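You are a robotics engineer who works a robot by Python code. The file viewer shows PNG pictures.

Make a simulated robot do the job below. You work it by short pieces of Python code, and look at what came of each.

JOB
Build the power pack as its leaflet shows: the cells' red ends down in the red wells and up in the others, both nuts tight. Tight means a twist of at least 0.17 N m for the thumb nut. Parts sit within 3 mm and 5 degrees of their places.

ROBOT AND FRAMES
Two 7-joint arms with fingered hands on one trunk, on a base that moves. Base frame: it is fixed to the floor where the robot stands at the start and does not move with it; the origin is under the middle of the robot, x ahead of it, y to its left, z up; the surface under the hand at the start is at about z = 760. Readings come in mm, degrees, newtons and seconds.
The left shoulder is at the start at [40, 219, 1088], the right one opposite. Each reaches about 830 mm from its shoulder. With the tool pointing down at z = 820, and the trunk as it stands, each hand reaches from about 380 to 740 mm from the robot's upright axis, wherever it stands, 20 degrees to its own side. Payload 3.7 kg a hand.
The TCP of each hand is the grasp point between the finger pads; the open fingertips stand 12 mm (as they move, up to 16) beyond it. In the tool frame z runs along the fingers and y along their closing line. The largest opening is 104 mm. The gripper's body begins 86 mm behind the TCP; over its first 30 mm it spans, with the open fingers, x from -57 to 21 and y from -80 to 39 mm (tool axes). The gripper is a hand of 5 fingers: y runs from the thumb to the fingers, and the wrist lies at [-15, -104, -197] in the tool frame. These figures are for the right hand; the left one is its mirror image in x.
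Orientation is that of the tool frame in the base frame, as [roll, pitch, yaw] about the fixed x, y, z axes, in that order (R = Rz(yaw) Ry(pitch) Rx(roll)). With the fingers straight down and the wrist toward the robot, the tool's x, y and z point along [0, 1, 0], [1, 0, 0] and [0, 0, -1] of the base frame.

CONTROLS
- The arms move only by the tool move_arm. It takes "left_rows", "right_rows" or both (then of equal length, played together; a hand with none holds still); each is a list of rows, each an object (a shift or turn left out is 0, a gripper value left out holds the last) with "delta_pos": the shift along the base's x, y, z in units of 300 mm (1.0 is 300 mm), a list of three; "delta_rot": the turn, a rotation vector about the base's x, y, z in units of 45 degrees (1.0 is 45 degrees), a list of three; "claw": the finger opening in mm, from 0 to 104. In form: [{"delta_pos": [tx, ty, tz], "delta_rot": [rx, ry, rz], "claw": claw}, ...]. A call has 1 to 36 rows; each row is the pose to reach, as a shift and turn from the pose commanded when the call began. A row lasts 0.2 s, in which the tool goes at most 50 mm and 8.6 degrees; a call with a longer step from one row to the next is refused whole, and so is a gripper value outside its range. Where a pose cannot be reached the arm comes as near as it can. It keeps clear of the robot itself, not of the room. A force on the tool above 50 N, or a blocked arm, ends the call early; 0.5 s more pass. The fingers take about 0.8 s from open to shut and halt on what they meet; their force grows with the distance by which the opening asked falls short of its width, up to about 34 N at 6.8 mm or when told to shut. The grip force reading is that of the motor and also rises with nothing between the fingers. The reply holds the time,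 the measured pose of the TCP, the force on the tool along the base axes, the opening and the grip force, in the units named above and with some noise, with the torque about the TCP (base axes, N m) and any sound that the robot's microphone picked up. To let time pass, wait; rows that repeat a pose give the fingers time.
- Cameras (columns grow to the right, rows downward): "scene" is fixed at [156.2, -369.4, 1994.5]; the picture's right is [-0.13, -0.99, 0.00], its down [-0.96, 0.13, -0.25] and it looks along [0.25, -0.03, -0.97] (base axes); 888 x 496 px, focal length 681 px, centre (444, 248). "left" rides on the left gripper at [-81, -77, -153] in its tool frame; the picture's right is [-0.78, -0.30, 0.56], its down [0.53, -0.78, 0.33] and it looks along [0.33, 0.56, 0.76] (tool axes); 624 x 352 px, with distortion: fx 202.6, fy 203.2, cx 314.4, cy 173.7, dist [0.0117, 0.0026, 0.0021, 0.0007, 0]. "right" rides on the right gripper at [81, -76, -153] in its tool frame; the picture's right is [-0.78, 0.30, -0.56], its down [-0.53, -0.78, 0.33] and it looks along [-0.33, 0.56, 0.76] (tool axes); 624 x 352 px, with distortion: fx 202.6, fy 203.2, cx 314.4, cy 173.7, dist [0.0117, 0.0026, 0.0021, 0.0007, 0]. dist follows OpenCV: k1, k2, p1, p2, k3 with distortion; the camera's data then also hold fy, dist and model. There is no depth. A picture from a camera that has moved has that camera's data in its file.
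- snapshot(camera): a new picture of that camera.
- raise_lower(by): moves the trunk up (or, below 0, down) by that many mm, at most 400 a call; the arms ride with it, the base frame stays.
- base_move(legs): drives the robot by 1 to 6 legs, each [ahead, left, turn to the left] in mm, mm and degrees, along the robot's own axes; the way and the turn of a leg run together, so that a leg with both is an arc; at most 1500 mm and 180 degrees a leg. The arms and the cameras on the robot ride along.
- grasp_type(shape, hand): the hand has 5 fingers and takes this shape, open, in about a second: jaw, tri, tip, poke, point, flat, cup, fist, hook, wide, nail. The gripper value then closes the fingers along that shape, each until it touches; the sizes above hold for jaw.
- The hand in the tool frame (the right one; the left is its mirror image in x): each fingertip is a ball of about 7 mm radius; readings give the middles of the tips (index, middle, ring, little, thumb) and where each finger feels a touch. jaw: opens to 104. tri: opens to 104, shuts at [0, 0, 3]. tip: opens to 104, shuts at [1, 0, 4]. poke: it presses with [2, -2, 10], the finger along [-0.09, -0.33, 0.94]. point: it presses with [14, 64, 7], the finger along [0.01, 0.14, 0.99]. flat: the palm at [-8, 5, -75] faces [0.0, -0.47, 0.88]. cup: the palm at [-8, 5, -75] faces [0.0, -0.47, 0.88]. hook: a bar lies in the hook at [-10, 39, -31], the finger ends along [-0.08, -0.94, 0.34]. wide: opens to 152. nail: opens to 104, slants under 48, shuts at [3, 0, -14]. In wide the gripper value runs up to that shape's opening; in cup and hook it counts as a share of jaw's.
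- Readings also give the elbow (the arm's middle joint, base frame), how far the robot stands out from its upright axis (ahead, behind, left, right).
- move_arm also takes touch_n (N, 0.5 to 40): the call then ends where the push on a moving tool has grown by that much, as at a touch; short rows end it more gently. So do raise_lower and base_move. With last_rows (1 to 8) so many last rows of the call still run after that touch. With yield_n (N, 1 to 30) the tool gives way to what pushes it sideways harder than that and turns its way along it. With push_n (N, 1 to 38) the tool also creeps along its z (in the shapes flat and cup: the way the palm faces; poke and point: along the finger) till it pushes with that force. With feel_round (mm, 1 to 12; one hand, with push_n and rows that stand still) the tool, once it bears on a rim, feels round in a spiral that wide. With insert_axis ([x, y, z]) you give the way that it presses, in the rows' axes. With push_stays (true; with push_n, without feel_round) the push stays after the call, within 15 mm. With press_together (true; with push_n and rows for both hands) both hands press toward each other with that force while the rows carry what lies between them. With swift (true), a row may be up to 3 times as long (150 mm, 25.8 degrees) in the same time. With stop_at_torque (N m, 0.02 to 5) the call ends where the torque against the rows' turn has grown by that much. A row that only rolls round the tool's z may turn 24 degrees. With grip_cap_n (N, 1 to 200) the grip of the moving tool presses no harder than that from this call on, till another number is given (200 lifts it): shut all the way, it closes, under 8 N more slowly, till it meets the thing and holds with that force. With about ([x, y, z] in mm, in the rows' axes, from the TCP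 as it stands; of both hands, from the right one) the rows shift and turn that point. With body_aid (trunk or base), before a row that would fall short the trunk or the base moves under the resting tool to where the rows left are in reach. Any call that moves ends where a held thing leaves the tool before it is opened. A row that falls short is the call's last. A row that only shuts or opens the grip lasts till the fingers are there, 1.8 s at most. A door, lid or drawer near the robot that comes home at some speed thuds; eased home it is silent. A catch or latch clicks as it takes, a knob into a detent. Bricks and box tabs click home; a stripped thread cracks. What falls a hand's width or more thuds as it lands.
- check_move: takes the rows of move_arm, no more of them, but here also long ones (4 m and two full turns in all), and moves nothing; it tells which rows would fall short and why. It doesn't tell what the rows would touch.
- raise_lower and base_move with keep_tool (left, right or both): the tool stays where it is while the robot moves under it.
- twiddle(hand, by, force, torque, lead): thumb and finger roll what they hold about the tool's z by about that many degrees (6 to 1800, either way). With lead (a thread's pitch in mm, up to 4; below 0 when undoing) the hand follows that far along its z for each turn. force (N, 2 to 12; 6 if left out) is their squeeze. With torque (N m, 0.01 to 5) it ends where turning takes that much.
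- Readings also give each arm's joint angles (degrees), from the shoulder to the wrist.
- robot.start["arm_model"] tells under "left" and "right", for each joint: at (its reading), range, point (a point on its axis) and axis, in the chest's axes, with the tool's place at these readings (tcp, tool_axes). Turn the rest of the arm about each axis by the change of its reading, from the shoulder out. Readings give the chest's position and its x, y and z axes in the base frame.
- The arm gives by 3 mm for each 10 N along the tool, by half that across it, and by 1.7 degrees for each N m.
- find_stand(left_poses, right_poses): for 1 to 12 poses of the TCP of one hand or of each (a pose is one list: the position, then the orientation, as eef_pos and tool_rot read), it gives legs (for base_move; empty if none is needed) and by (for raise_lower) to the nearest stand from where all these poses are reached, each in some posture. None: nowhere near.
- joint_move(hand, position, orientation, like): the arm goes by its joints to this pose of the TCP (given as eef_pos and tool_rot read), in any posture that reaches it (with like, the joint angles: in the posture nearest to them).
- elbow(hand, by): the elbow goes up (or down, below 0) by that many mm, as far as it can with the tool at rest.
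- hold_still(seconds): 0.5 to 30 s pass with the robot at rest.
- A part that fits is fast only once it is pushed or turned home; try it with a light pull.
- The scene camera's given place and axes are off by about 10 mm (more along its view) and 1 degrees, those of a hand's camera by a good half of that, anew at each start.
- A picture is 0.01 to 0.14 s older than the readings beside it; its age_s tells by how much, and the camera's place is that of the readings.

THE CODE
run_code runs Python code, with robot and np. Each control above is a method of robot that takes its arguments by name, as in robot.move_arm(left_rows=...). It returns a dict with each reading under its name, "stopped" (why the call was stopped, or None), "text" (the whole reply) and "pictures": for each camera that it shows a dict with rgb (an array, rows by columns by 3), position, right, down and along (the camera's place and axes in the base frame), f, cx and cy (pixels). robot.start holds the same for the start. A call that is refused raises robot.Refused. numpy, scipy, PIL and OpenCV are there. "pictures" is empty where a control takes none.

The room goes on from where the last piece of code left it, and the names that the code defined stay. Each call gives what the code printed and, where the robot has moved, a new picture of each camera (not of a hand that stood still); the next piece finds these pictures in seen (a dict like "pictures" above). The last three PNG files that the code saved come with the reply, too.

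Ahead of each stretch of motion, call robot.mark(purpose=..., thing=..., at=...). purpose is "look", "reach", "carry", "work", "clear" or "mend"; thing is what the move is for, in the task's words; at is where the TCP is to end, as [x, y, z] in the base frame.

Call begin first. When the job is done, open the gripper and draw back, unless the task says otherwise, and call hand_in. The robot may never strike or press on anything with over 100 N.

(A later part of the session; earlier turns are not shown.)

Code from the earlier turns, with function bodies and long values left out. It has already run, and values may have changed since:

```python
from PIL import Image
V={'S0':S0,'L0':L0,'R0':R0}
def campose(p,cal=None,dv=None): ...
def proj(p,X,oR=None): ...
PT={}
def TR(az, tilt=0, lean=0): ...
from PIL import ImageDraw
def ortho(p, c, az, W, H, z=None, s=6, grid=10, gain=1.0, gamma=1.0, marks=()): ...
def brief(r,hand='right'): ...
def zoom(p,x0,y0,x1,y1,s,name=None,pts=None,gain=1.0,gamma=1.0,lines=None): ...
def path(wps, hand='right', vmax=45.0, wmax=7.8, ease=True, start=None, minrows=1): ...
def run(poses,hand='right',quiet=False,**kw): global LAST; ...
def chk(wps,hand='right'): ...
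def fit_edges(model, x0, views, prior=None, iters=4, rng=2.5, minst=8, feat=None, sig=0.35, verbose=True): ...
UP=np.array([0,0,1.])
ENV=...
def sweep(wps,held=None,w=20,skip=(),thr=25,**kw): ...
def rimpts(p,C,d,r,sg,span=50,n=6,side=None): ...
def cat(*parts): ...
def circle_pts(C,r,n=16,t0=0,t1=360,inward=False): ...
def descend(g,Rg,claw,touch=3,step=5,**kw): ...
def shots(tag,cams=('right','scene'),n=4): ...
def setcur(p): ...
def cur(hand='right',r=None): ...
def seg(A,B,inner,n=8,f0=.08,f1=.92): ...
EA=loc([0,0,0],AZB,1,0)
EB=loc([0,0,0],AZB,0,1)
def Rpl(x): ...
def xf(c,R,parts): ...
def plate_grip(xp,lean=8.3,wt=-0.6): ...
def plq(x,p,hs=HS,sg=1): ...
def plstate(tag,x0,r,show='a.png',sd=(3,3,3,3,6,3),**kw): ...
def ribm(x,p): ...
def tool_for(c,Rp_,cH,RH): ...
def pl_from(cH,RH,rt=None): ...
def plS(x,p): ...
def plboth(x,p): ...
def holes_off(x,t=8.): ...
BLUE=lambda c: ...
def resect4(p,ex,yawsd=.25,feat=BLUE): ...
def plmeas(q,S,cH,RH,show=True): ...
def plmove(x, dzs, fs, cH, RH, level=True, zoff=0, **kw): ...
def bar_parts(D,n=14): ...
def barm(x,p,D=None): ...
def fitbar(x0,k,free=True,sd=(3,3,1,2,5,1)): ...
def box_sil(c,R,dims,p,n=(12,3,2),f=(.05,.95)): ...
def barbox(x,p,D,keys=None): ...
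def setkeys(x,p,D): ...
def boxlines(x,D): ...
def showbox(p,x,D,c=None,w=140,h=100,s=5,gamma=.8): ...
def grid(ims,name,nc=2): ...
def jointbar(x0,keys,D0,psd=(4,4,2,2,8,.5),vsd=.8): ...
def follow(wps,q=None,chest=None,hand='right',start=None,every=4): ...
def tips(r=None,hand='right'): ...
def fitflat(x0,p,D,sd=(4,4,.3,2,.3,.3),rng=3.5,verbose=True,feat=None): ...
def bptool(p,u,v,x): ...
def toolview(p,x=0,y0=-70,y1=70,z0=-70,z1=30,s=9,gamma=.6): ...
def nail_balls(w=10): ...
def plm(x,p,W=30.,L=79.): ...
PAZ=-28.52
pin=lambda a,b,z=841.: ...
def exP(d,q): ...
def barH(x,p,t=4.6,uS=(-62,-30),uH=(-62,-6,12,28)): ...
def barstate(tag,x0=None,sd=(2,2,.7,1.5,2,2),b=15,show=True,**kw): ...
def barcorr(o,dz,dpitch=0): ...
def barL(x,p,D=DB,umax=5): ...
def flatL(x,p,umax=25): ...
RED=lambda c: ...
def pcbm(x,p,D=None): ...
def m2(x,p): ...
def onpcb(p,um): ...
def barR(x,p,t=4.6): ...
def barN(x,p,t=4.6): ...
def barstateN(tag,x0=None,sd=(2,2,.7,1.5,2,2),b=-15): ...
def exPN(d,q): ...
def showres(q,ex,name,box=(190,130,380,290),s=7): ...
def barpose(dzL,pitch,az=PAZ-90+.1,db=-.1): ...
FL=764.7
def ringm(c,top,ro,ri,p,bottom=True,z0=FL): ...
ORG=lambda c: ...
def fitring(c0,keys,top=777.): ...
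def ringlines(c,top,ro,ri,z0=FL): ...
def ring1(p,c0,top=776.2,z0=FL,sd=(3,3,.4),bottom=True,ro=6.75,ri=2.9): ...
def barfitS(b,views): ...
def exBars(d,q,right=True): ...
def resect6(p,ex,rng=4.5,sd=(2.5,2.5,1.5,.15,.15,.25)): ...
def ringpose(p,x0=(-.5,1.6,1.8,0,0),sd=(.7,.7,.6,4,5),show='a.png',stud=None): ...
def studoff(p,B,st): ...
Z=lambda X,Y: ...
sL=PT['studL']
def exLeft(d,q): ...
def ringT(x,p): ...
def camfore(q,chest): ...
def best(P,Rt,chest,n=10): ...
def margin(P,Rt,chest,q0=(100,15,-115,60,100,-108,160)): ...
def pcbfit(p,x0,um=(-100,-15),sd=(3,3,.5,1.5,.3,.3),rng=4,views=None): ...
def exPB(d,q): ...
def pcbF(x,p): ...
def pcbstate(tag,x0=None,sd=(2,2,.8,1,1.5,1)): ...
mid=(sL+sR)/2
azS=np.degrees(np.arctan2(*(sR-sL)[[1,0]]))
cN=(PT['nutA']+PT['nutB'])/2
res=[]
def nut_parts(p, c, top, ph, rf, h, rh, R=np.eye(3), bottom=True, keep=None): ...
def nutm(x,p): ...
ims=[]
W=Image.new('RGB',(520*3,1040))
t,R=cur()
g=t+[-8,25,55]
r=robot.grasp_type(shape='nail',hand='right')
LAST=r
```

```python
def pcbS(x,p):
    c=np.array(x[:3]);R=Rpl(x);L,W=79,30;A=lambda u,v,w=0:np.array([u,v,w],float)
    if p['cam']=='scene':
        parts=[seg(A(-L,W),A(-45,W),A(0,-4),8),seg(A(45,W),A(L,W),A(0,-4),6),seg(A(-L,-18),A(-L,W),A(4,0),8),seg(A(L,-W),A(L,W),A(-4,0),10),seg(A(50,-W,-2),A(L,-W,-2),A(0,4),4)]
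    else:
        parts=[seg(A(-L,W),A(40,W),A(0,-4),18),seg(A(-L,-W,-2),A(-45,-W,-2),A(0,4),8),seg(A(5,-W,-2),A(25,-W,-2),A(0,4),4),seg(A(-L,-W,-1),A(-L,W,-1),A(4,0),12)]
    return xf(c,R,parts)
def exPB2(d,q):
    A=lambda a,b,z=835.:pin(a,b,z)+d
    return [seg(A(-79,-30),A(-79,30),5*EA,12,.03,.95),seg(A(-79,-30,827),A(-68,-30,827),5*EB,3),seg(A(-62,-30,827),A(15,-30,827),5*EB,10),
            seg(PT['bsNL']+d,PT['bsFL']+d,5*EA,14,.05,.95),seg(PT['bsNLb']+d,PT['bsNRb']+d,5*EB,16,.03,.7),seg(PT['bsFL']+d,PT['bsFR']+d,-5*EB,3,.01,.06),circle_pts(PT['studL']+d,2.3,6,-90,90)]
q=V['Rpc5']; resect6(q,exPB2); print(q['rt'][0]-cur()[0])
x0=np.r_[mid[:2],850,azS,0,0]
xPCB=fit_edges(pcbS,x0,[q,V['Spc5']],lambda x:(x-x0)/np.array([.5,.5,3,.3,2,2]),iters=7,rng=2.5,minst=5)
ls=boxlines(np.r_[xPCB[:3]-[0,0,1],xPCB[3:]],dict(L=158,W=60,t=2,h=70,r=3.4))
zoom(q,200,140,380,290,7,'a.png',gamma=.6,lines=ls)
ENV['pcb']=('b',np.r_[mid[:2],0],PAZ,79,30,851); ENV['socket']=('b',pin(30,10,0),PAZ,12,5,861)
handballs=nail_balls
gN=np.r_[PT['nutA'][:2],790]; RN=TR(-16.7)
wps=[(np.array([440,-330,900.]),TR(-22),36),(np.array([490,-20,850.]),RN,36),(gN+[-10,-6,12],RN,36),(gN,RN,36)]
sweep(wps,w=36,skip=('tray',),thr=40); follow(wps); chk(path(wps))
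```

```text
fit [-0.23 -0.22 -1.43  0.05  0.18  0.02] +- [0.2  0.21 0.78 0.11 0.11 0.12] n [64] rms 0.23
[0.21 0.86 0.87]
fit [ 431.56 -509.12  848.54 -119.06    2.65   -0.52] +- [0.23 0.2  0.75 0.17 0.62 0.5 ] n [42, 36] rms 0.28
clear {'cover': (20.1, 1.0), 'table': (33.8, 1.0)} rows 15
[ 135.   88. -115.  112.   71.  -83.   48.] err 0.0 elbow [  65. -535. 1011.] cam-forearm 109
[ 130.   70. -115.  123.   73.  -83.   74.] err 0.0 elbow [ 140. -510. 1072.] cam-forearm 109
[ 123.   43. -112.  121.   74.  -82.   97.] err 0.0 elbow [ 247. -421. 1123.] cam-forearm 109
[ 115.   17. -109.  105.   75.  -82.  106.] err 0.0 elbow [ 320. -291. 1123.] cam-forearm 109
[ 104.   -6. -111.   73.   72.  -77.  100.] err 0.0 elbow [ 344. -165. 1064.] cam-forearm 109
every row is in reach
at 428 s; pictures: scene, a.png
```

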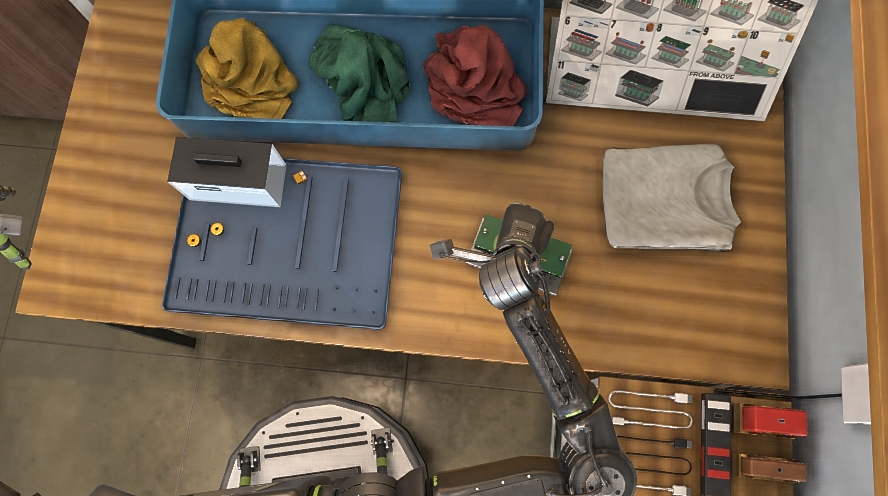

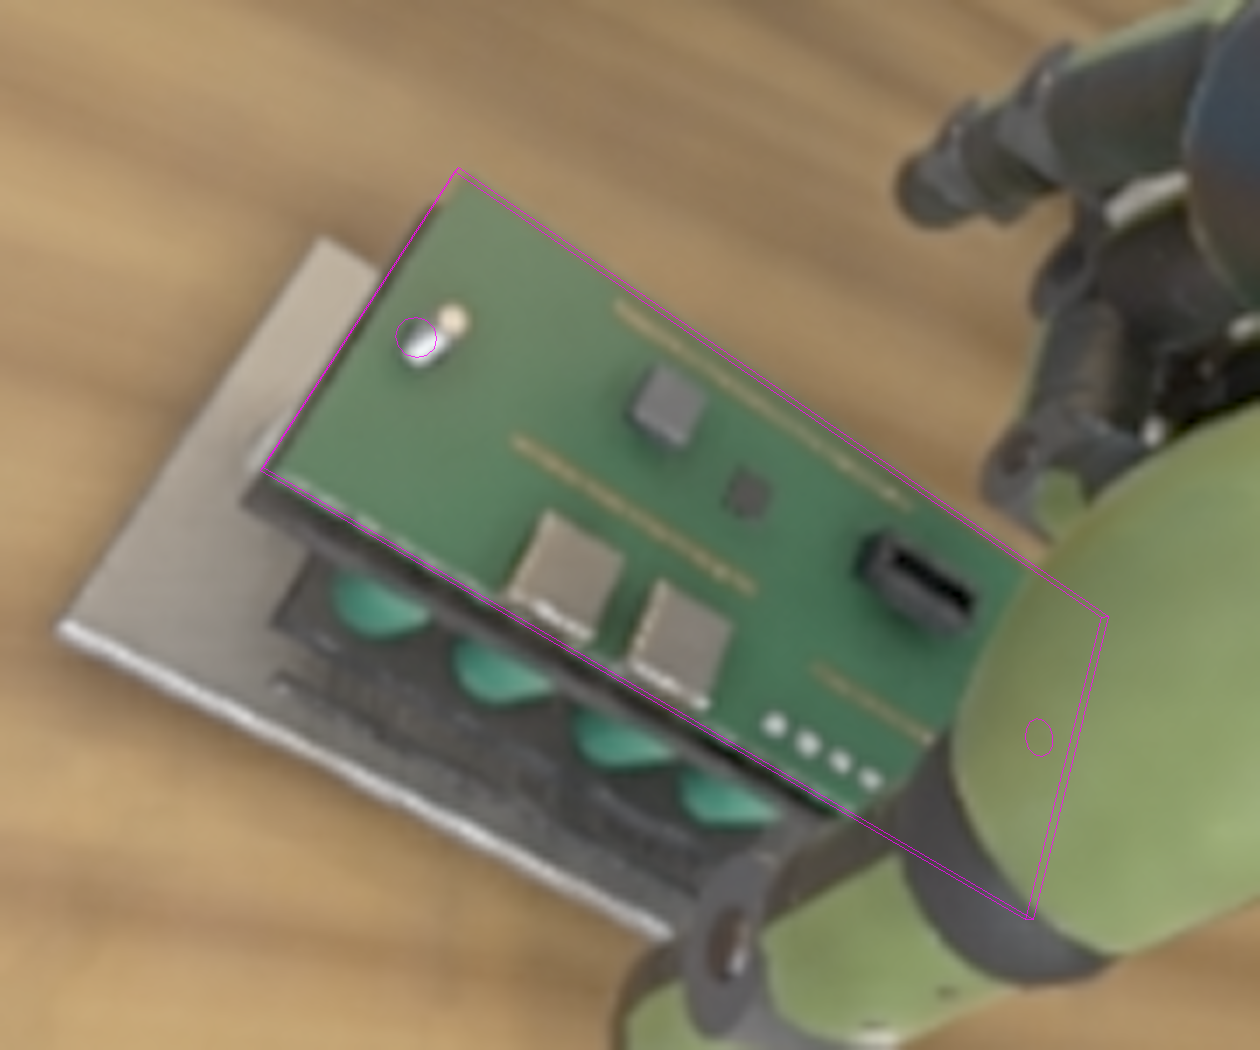

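```python
gN=np.r_[PT['nutA'][:2],782]+RN@[1.5,1,0]
wps=[(np.array([440,-330,900.]),TR(-22),36),(np.array([490,-20,850.]),RN,36),(gN+[-10,-6,14],RN,36),(gN,RN,36)]
robot.mark(purpose='reach',thing='thumb nut',at=[float(v) for v in np.r_[gN[:2],759]])
r=run(path(wps))
shots('n1',['right','scene','left'],4)
zoom(V['Rn1'],240,150,380,280,8,'a.png',gamma=.6); print(tips())
```

```text
t 432.4 stopped: None | pos [546.5, 88.3, 783.1] rot [180.0, 0.2, 73.6] F [-0.2, -0.2, -1.1] T [0.02, 0.03, 0.0] w 36.7 gf 0.1
  q [98.3, -5.0, -104.4, 73.2, 64.9, -82.0, 99.1] tips [1.7, 26.1, -14.3] [1.8, -25.6, -14.4] chest [1.6, 2.1, 996.6]
  >> right joints allow a turn about the tool's z of: [40.0, -130.0]
(array([572.7 ,  81.78, 796.59]), array([523.13,  96.48, 796.59]))
at 432 s; pictures: scene, right, a.png
```

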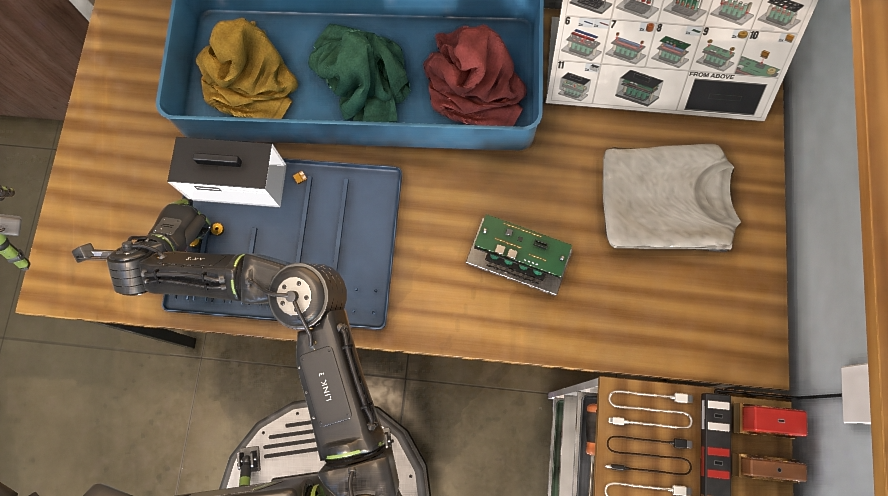

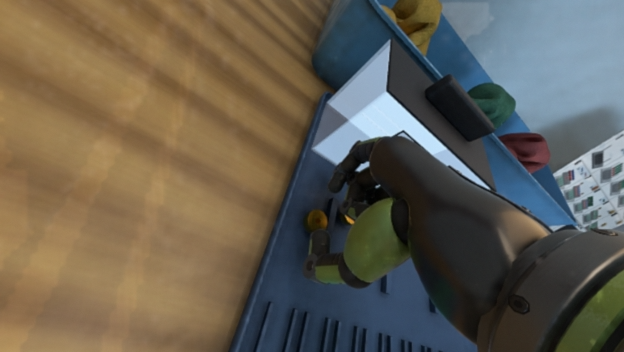

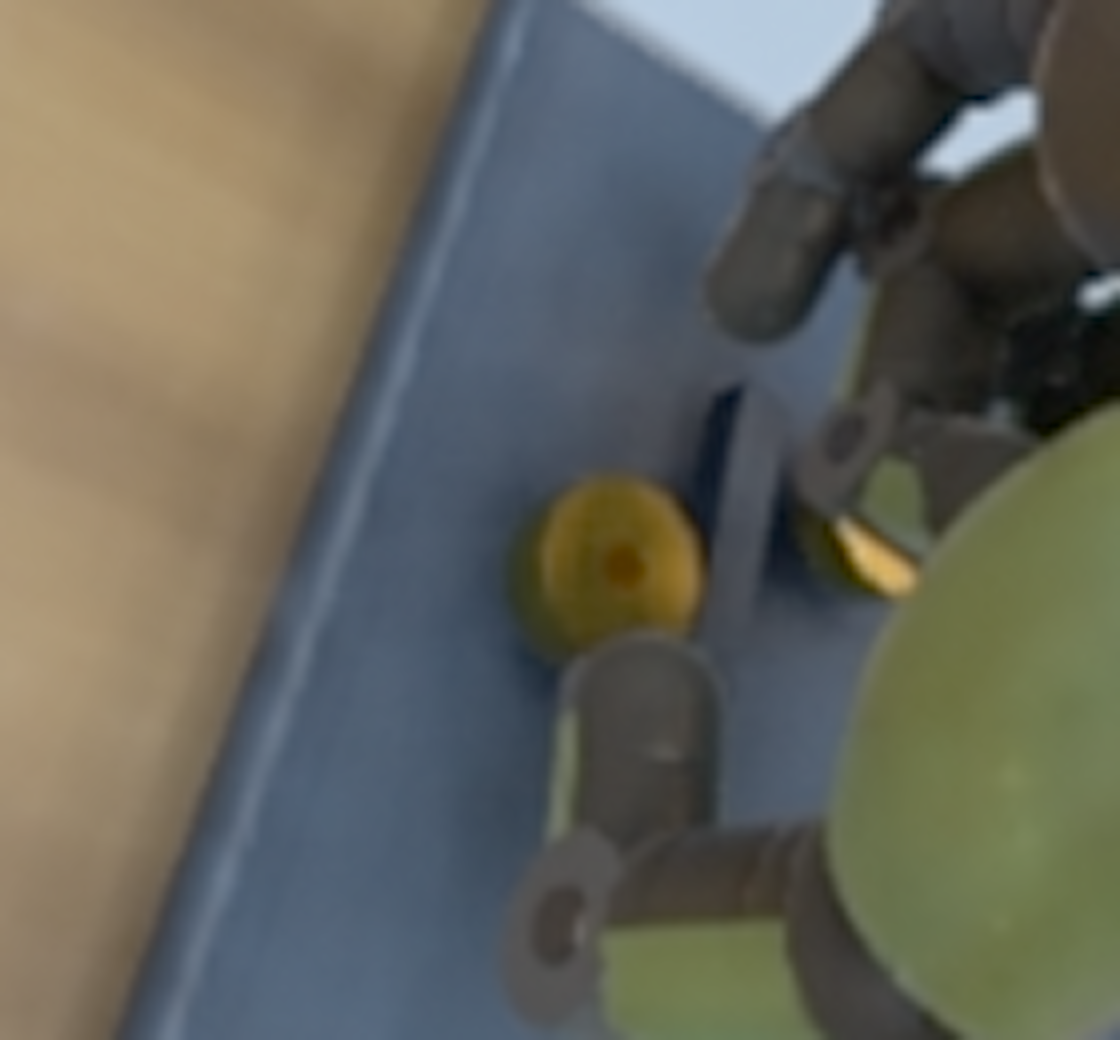

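```python
YEL=lambda c:c[...,0]-.8*c[...,2]
def nutflat(x,p):
    c=np.r_[x[:2],FL+x[3]]; r=x[2]
    parts=[rimpts(p,c,UP,r,1,span=85,n=12,side=-1),circle_pts(c,3.4,8,inward=True),rimpts(p,np.r_[x[:2],FL],UP,r,-1,span=45,n=6,side=1)]
    return cat(*parts)
q=V['Rn1']; x0=np.r_[PT['nutA'][:2],11.7,10]
xN=fit_edges(nutflat,x0,[q],lambda x:(x-x0)/np.array([3,3,.5,1.5]),iters=7,rng=3,minst=4,feat=YEL)
t,R=q['rt']; print('nut in tool',(np.r_[xN[:2],FL+xN[3]]-t)@R)
im=zoom(q,290,165,360,260,12,gamma=.55,pts={'i':t+R@[1.7,26.1,-14.3],'t':t+R@[1.8,-25.6,-14.4]}); d=ImageDraw.Draw(im)
for u,v in proj(q,nutflat(xN,q)[0]): X=(u-290+.5)*12-.5;Y=(v-165+.5)*12-.5; d.ellipse([X-2,Y-2,X+2,Y+2],fill=(255,0,255))
im.save('a.png')
zoom(V['Ln1'],0,0,624,352,2,'b.png',gamma=.7)
```

```text
fit [543.56  81.35  11.17   8.34] +- [0.16 0.31 0.22 0.64] n [19] rms 0.23
nut in tool [-6.84 -1.77  9.24]
at 432 s; pictures: a.png, b.png
```

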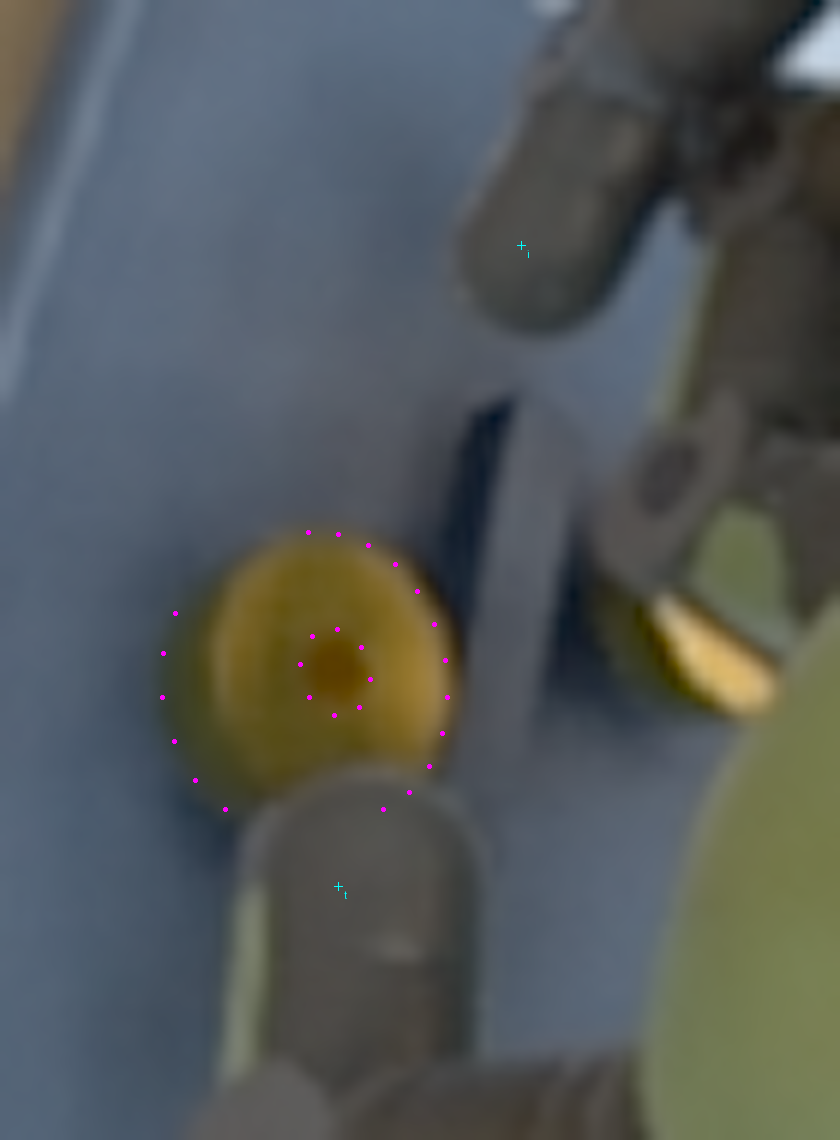

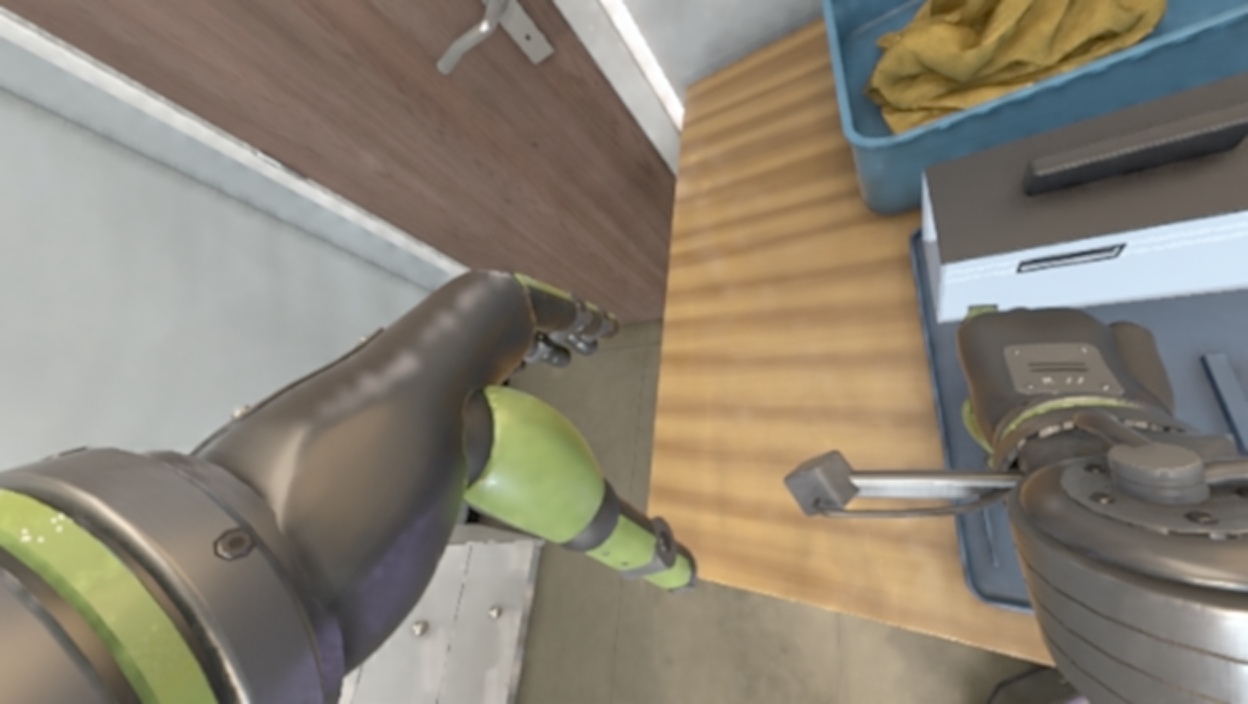

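```python
t,R=q['rt']; setcur(q)
g=t+R@[-6.9,-2.0,0]; g[2]=761
r=descend(g,RN,36,touch=2.5,step=5)
shots('n2',['right'],4); q=V['Rn2']
def nutfit(q,x0,show='a.png',sd=(3,3,.3,1)):
    x0=np.array(x0,float)
    x=fit_edges(nutflat,x0,[q],lambda x:(x-x0)/np.array(sd),iters=7,rng=3,minst=4,feat=YEL)
    t,R=q['rt']; print('nut in tool',(np.r_[x[:2],FL+x[3]]-t)@R)
    tp=np.array(LAST['right_fingertips']) if 'right_fingertips' in LAST else None
    im=zoom(q,290,165,360,260,12,gamma=.55); d=ImageDraw.Draw(im)
    for u,v in proj(q,nutflat(x,q)[0]): X=(u-290+.5)*12-.5;Y=(v-165+.5)*12-.5; d.ellipse([X-2,Y-2,X+2,Y+2],fill=(255,0,255))
    im.save(show); return x
xN2=nutfit(q,[xN[0],xN[1],11.3,9.5]); print(q['rt'][0])
```

```text
t 434.0 stopped: None | pos [544.4, 79.7, 761.4] rot [-180.0, -0.1, 73.2] F [0.1, 0.4, -1.1] T [0.01, 0.01, -0.02] w 36.7 gf 0.1
  q [90.7, -2.4, -97.8, 75.6, 55.6, -86.6, 98.2] tips [1.7, 26.1, -14.3] [1.8, -25.6, -14.4] chest [2.1, 1.9, 994.6]
  >> right joints allow a turn about the tool's z of: [50.0, -130.0]
fit [546.21  78.9   10.88   4.19] +- [0.17 0.27 0.19 0.55] n [23] rms 0.49
nut in tool [-0.51  1.83 -8.4 ]
[544.61  79.9  760.49]
at 434 s; pictures: scene, right, a.png
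```

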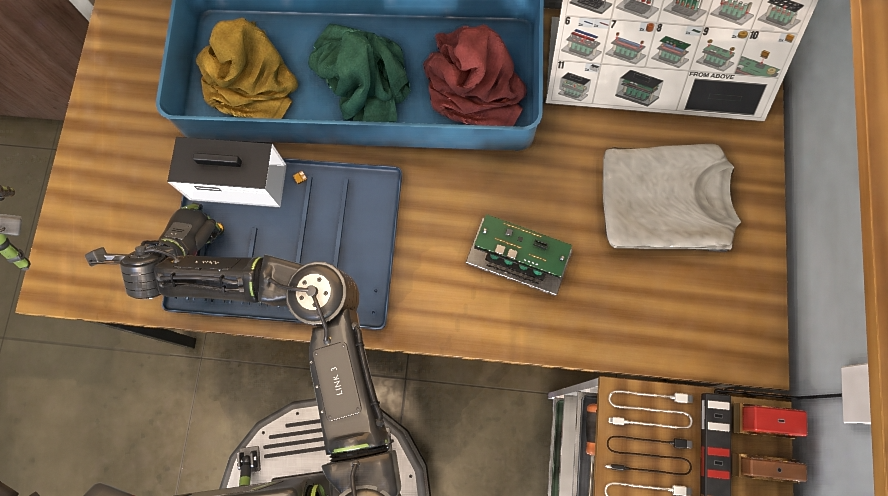

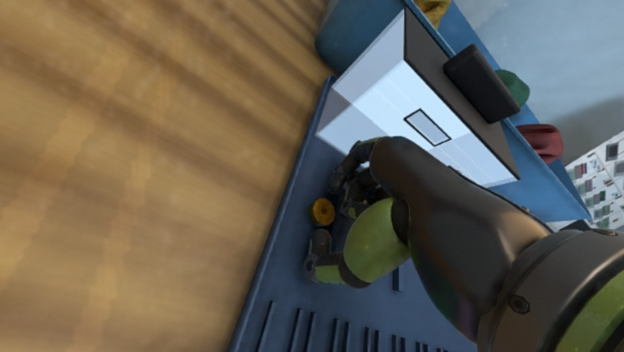

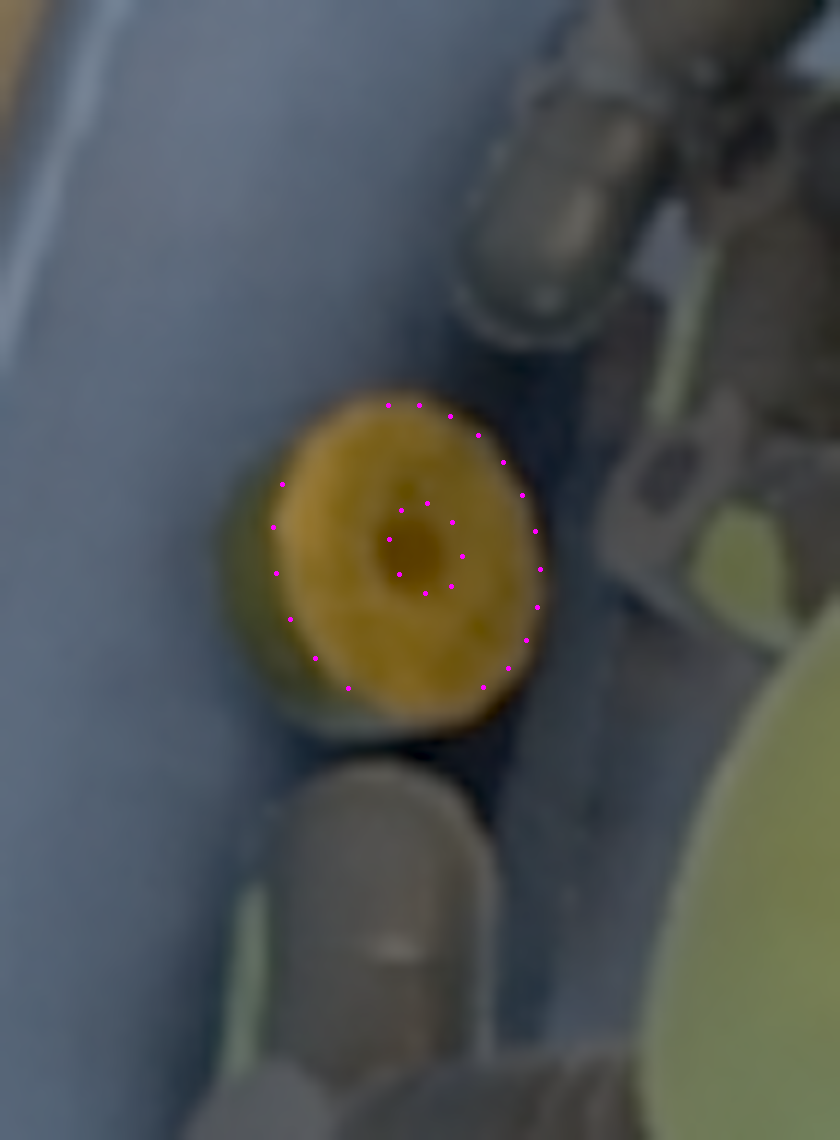

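```python
def nutT(x,p,low=True,span=(0,360)):
    t,R=p['rt']; d=np.array([np.tan(np.radians(x[3])),np.tan(np.radians(x[4])),1]); d/=np.linalg.norm(d); e1=np.cross([0,1,0],d); e1/=np.linalg.norm(e1); e2=np.cross(d,e1)
    C=t+R@x[:3]; D=R@d; a=np.radians(p.get('angs',np.arange(0,360,15))); E=(np.outer(np.cos(a),e1)+np.outer(np.sin(a),e2))@R.T
    parts=[(C+x[5]*E,np.tile(C,(len(a),1)),np.cross(D,E))]
    a=np.radians(np.arange(0,360,45)); E=(np.outer(np.cos(a),e1)+np.outer(np.sin(a),e2))@R.T
    parts.append((C+D*1.0+2.9*E,C+D*1.0+6*E,np.cross(D,E)))
    if low:
        a=np.radians(p.get('lowangs',np.arange(-50,21,10))); E=(np.outer(np.cos(a),e1)+np.outer(np.sin(a),e2))@R.T; parts.append((C+D*x[6]+x[5]*E,np.tile(C,(len(a),1)),np.cross(D,E)))
    return cat(*parts)
def nutpose(q,x0,sd=(2,2,1,.3,.3,.3,1),show='a.png',rng=2,extra=None,box=(295,175,355,245)):
    x0=np.array(x0,float); x=fit_edges(nutT,x0,[q],lambda x:(x-x0)/np.array(sd),iters=7,rng=rng,minst=3,feat=lambda c:c[...,0]+.3*c[...,1]-1.3*c[...,2])
    s=15; im=zoom(q,*box,s,gamma=.55,lines=extra); d=ImageDraw.Draw(im)
    for (u,v),ok in zip(proj(q,nutT(x,q)[0]),q['_m'][2]): X=(u-box[0]+.5)*s-.5;Y=(v-box[1]+.5)*s-.5; d.ellipse([X-2,Y-2,X+2,Y+2],fill=(255,0,255) if ok else (0,255,255))
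    im.save(show); return x
xn=nutpose(q,[1.5,-1,-13.3,0,0,11.5,9.5])
q1=V['Rn1']; q1['angs']=np.arange(-50,230,15); xn1=nutpose(q1,[-6.3,-2,8.3,0,0,11.5,9.5],show='b.png')
```

```text
fit [  2.91  -1.49 -12.64  -0.06  -0.    11.46   8.25] +- [0.54 0.49 0.9  0.29 0.29 0.1  0.29] n [40] rms 0.22
fit [-6.35 -2.37  8.51 -0.07  0.03 11.34  8.04] +- [0.53 0.45 0.92 0.3  0.3  0.12 0.36] n [31] rms 0.25
at 434 s; pictures: a.png, b.png
```

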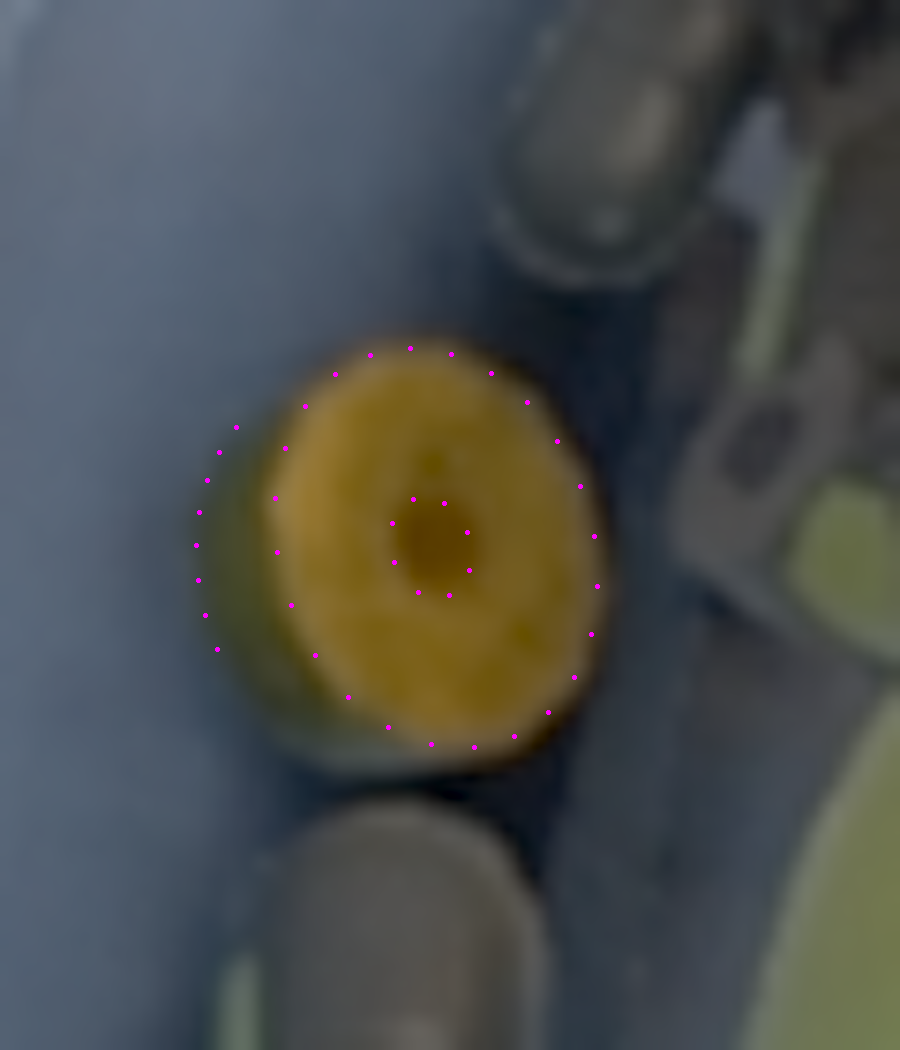

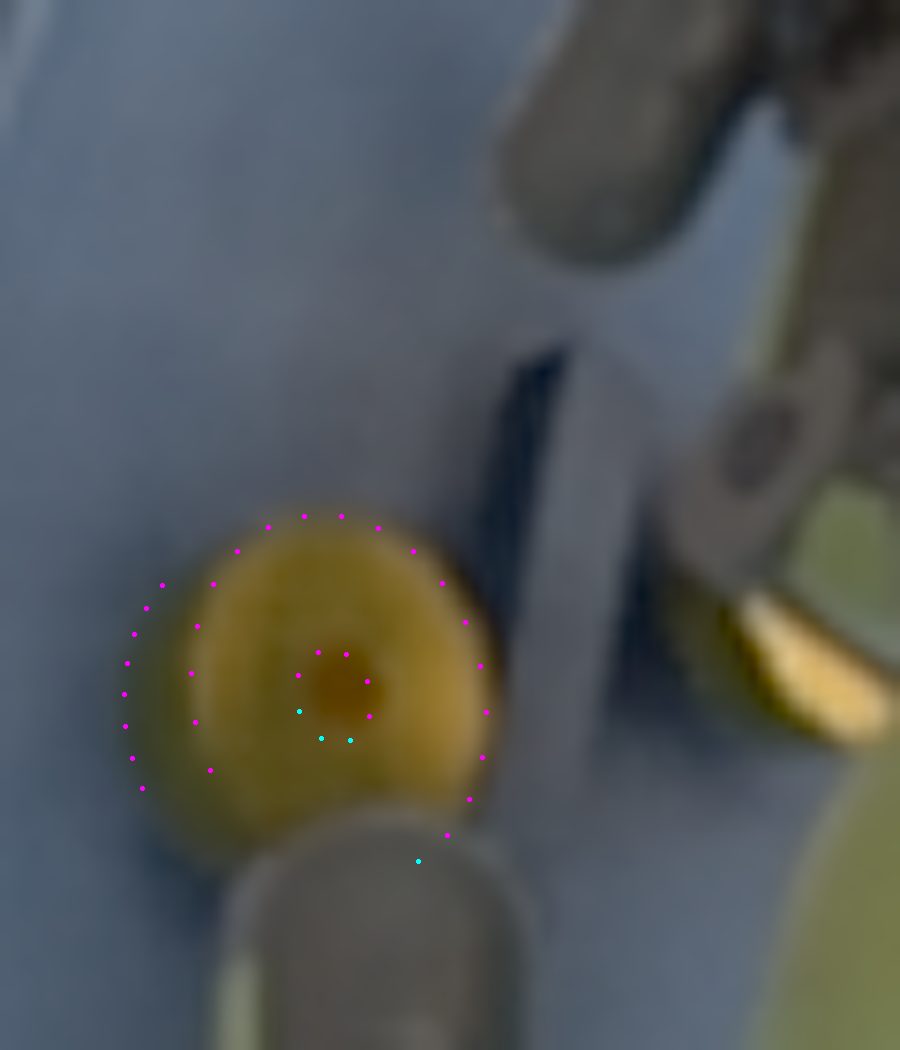

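```python
setcur(q); t,R=cur(); g=t+R@[2.1,-.3,0]
r=run([(g-[0,0,1],R,36),(g-[0,0,2.5],R,36),(g-[0,0,4],R,36),(g-[0,0,6],R,36)],touch_n=2)
shots('n3',['right'],3); xn=nutpose(V['Rn3'],[.8,-1.2,-16,0,0,11.5,8.3],sd=(2,2,1,.3,.3,.1,.3))
```

```text
t 435.4 stopped: stopped in row 4 (right hand): the force on the tool changed by as much as was asked; the commanded pose now lies on the row's line, as far along as the tool got | pos [543.7, 82.7, 756.8] rot [-180.0, -0.1, 73.3] F [-0.1, 0.1, -0.5] T [0.0, -0.02, 0.03] w 36.8 gf 0.0
  q [88.0, -2.5, -93.8, 75.2, 52.0, -89.3, 96.2] tips [1.7, 26.1, -14.3] [1.8, -25.6, -14.4] chest [0.8, 1.3, 989.3]
  >> right_touch: [[4.4, 21.9, -7.7], -, -, -, -]
  >> right joints allow a turn about the tool's z of: [40.0, -130.0]
  >> stopped in row 4 (right hand): the force on the tool changed by as much as was asked; the commanded pose now lies on the row's line, as far along as the tool got
fit [ -0.02   0.32 -16.17  -0.04  -0.    11.51   8.22] +- [0.48 0.43 0.76 0.29 0.29 0.07 0.21] n [40] rms 0.19
at 435 s; pictures: scene, right, a.png
```

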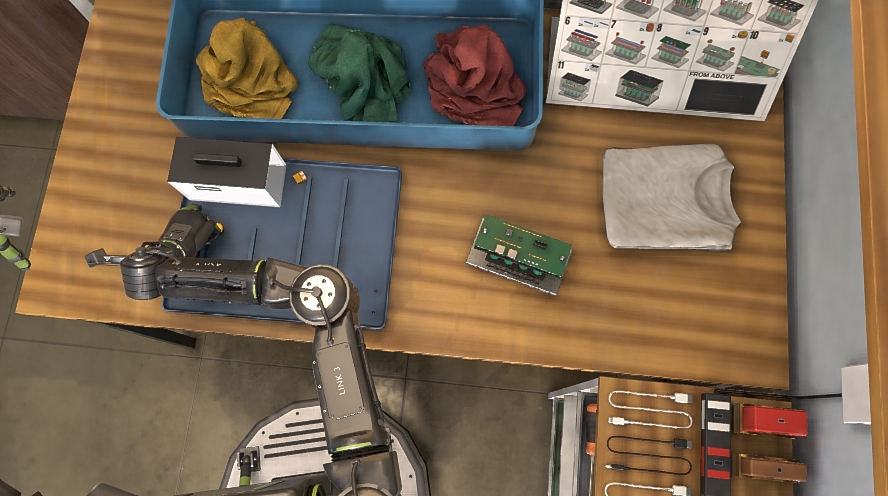

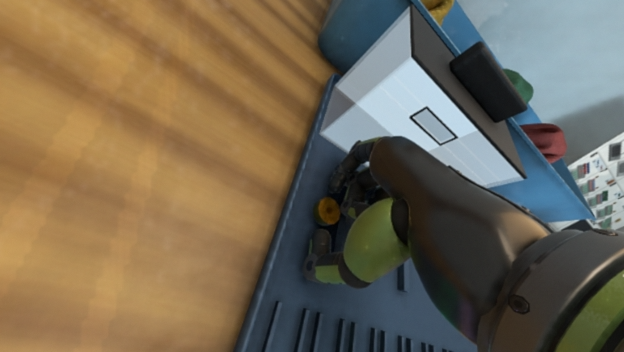

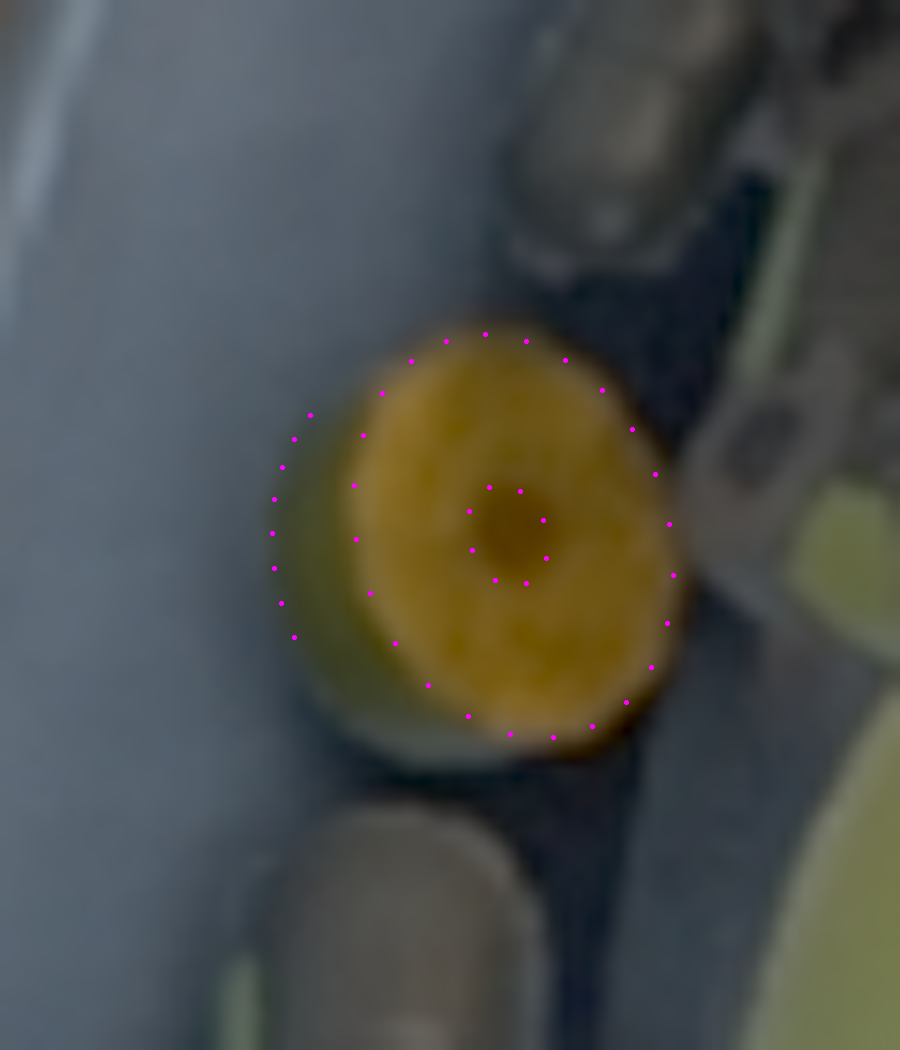

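```python
t,R=cur()
r=run([(t,R,0)],grip_cap_n=5,push_n=2)
t,R=cur()
robot.mark(purpose='carry',thing='thumb nut',at=[float(v) for v in np.r_[sL[:2],856]])
r=run([(t+[0,0,6],R,None),(t+[0,0,14],R,None),(t+[-2,0,20],R,None)])
shots('n4',['right'],3); V['Rn4']['angs']=np.r_[np.arange(-45,46,15),np.arange(135,226,15)]; xn=nutpose(V['Rn4'],[0,0,-16.2,0,0,11.5,8.3],sd=(2,2,.7,3,3,.05,.2))
```

```text
t 437.5 stopped: None | pos [543.8, 82.6, 756.3] rot [179.9, -0.1, 73.3] F [-1.0, -0.4, 3.8] T [0.03, -0.07, 0.01] w 16.6 gf 4.5
  q [87.9, -2.5, -93.8, 75.1, 51.9, -89.2, 96.2] tips [2.9, 14.9, -14.0] [2.2, -16.7, -15.6] chest [0.3, 1.2, 989.4]
  >> right_touch: [[4.0, 11.5, -12.3], -, -, -, [2.9, -11.3, -15.1]]
  >> right joints allow a turn about the tool's z of: [40.0, -130.0]
t 438.6 stopped: None | pos [542.3, 81.6, 776.7] rot [-179.9, -0.1, 73.1] F [0.1, 0.4, -0.3] T [0.0, 0.01, -0.01] w 15.9 gf 4.7
  q [89.4, -2.3, -92.2, 76.0, 53.1, -91.1, 95.5] tips [2.2, 15.5, -12.8] [2.2, -16.7, -15.6] chest [0.9, 1.4, 989.3]
  >> right_touch: [[3.5, 10.8, -13.0], -, -, -, [2.7, -11.1, -15.0]]
  >> right joints allow a turn about the tool's z of: [50.0, -130.0]
fit [  0.24   0.77 -15.81  -0.09  -0.91  11.48   8.28] +- [0.37 0.36 0.61 1.13 1.87 0.05 0.17] n [30] rms 0.23
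at 439 s; pictures: scene, right, a.png
```

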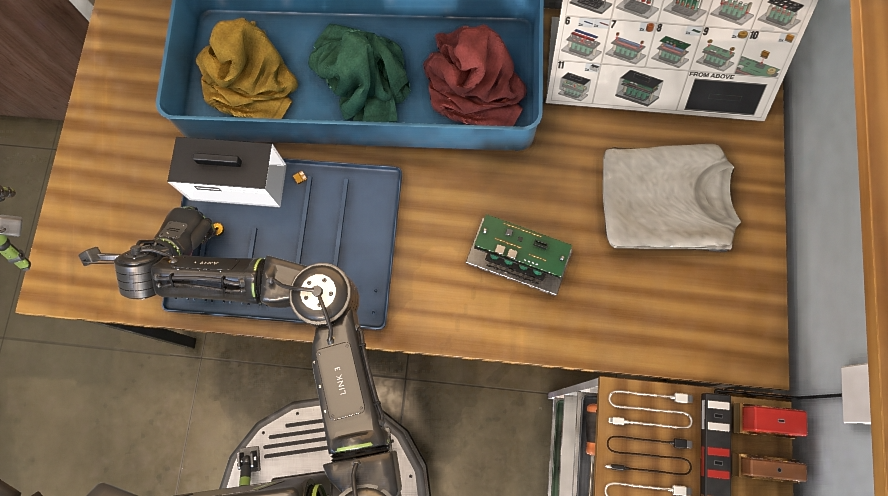

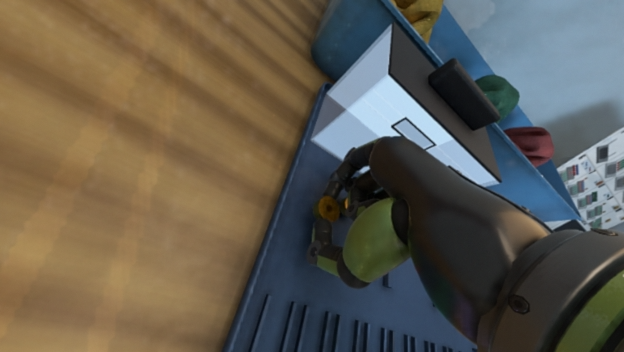

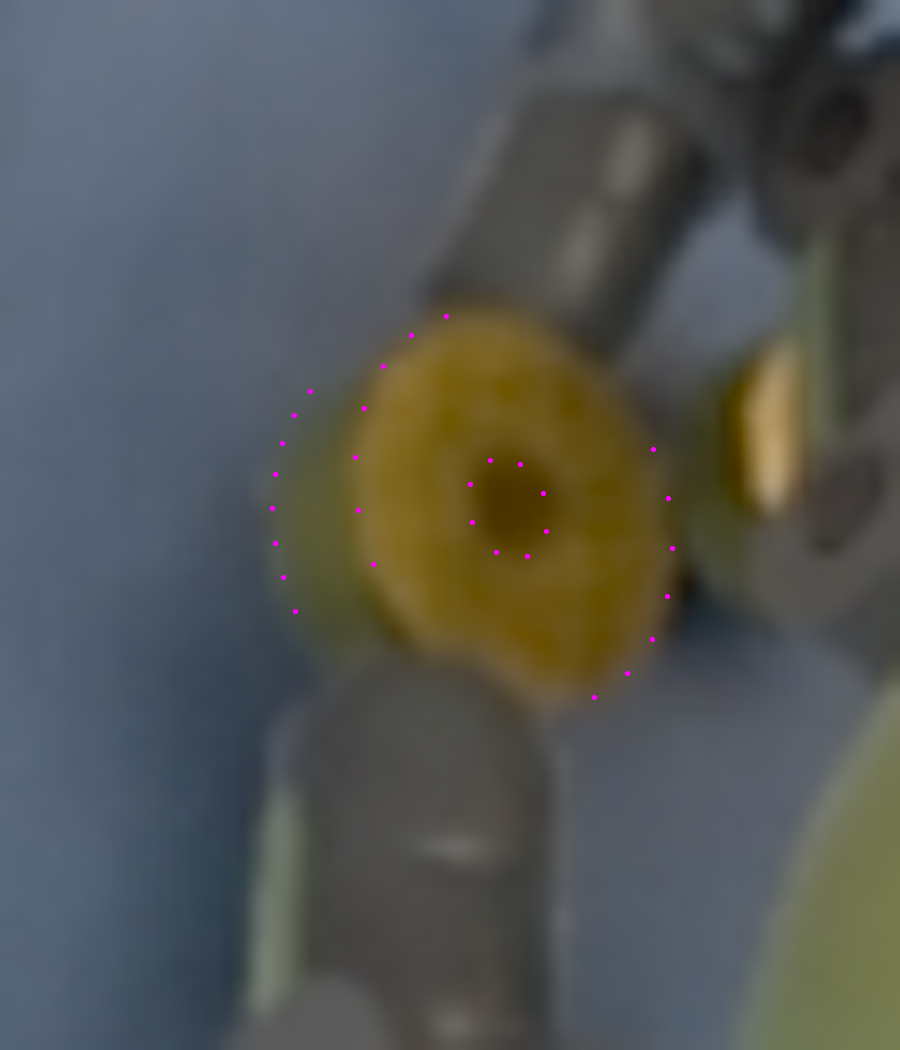

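```python
import time
ANG=np.r_[np.arange(-45,46,15),np.arange(135,226,15)]
time.sleep(1.5)
shots('n5',['right'],3); V['Rn5']['angs']=ANG; xn5=nutpose(V['Rn5'],xn,sd=(2,2,.7,3,3,.05,.2)); print(V['Rn4'].get('time_s'),V['Rn5'].get('time_s'))
cNu=np.array([0.24,0.77,-7.3])  # nut's lower face in the tool frame
Rg=TR(-28.5); gS=sL+[0,0,5]-Rg@cNu
wps=[(np.array([520,20,790.]),TR(-17),None),(np.array([490,-190,795.]),TR(-20),None),(np.array([485,-320,835.]),TR(-25),None),(gS+[6,30,8],Rg,None),(gS,Rg,None)]
sweep(wps,held=np.array([[0,0,-12,13]]),w=17,thr=30); follow(wps); ps=path(wps,vmax=38); chk(ps)
```

```text
fit [  0.08   0.97 -15.43  -0.16  -1.62  11.46   8.24] +- [0.37 0.36 0.6  1.11 1.89 0.05 0.17] n [30] rms 0.21
None None
clear {'tray': (-7.3, 0.01), 'table': (13.5, 0.01), 'ribR': (19.9, 0.36), 'rib3': (21.3, 0.47), 'studL': (-4.0, 1.0), 'pcb': (8.5, 1.0), 'plate': (16.5, 1.0), 'F1': (28.9, 1.0), 'N1': (28.1, 1.0)} rows 14
[ 90.   1. -92.  80.  53. -92.  96.] err 0.0 elbow [ 357. -200.  988.] cam-forearm 109
[ 91.  24. -91. 106.  54. -95.  98.] err 0.0 elbow [ 336. -329.  996.] cam-forearm 109
[ 92.  48. -92. 118.  54. -89.  90.] err 0.0 elbow [ 265. -440.  997.] cam-forearm 109
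[ 96.  67. -89. 117.  60. -85.  75.] err 0.0 elbow [ 180. -501. 1006.] cam-forearm 109
[ 99.  82. -87. 110.  65. -80.  56.] err 0.0 elbow [ 101. -527. 1002.] cam-forearm 109
every row is in reach
at 439 s; pictures: scene, a.png
```

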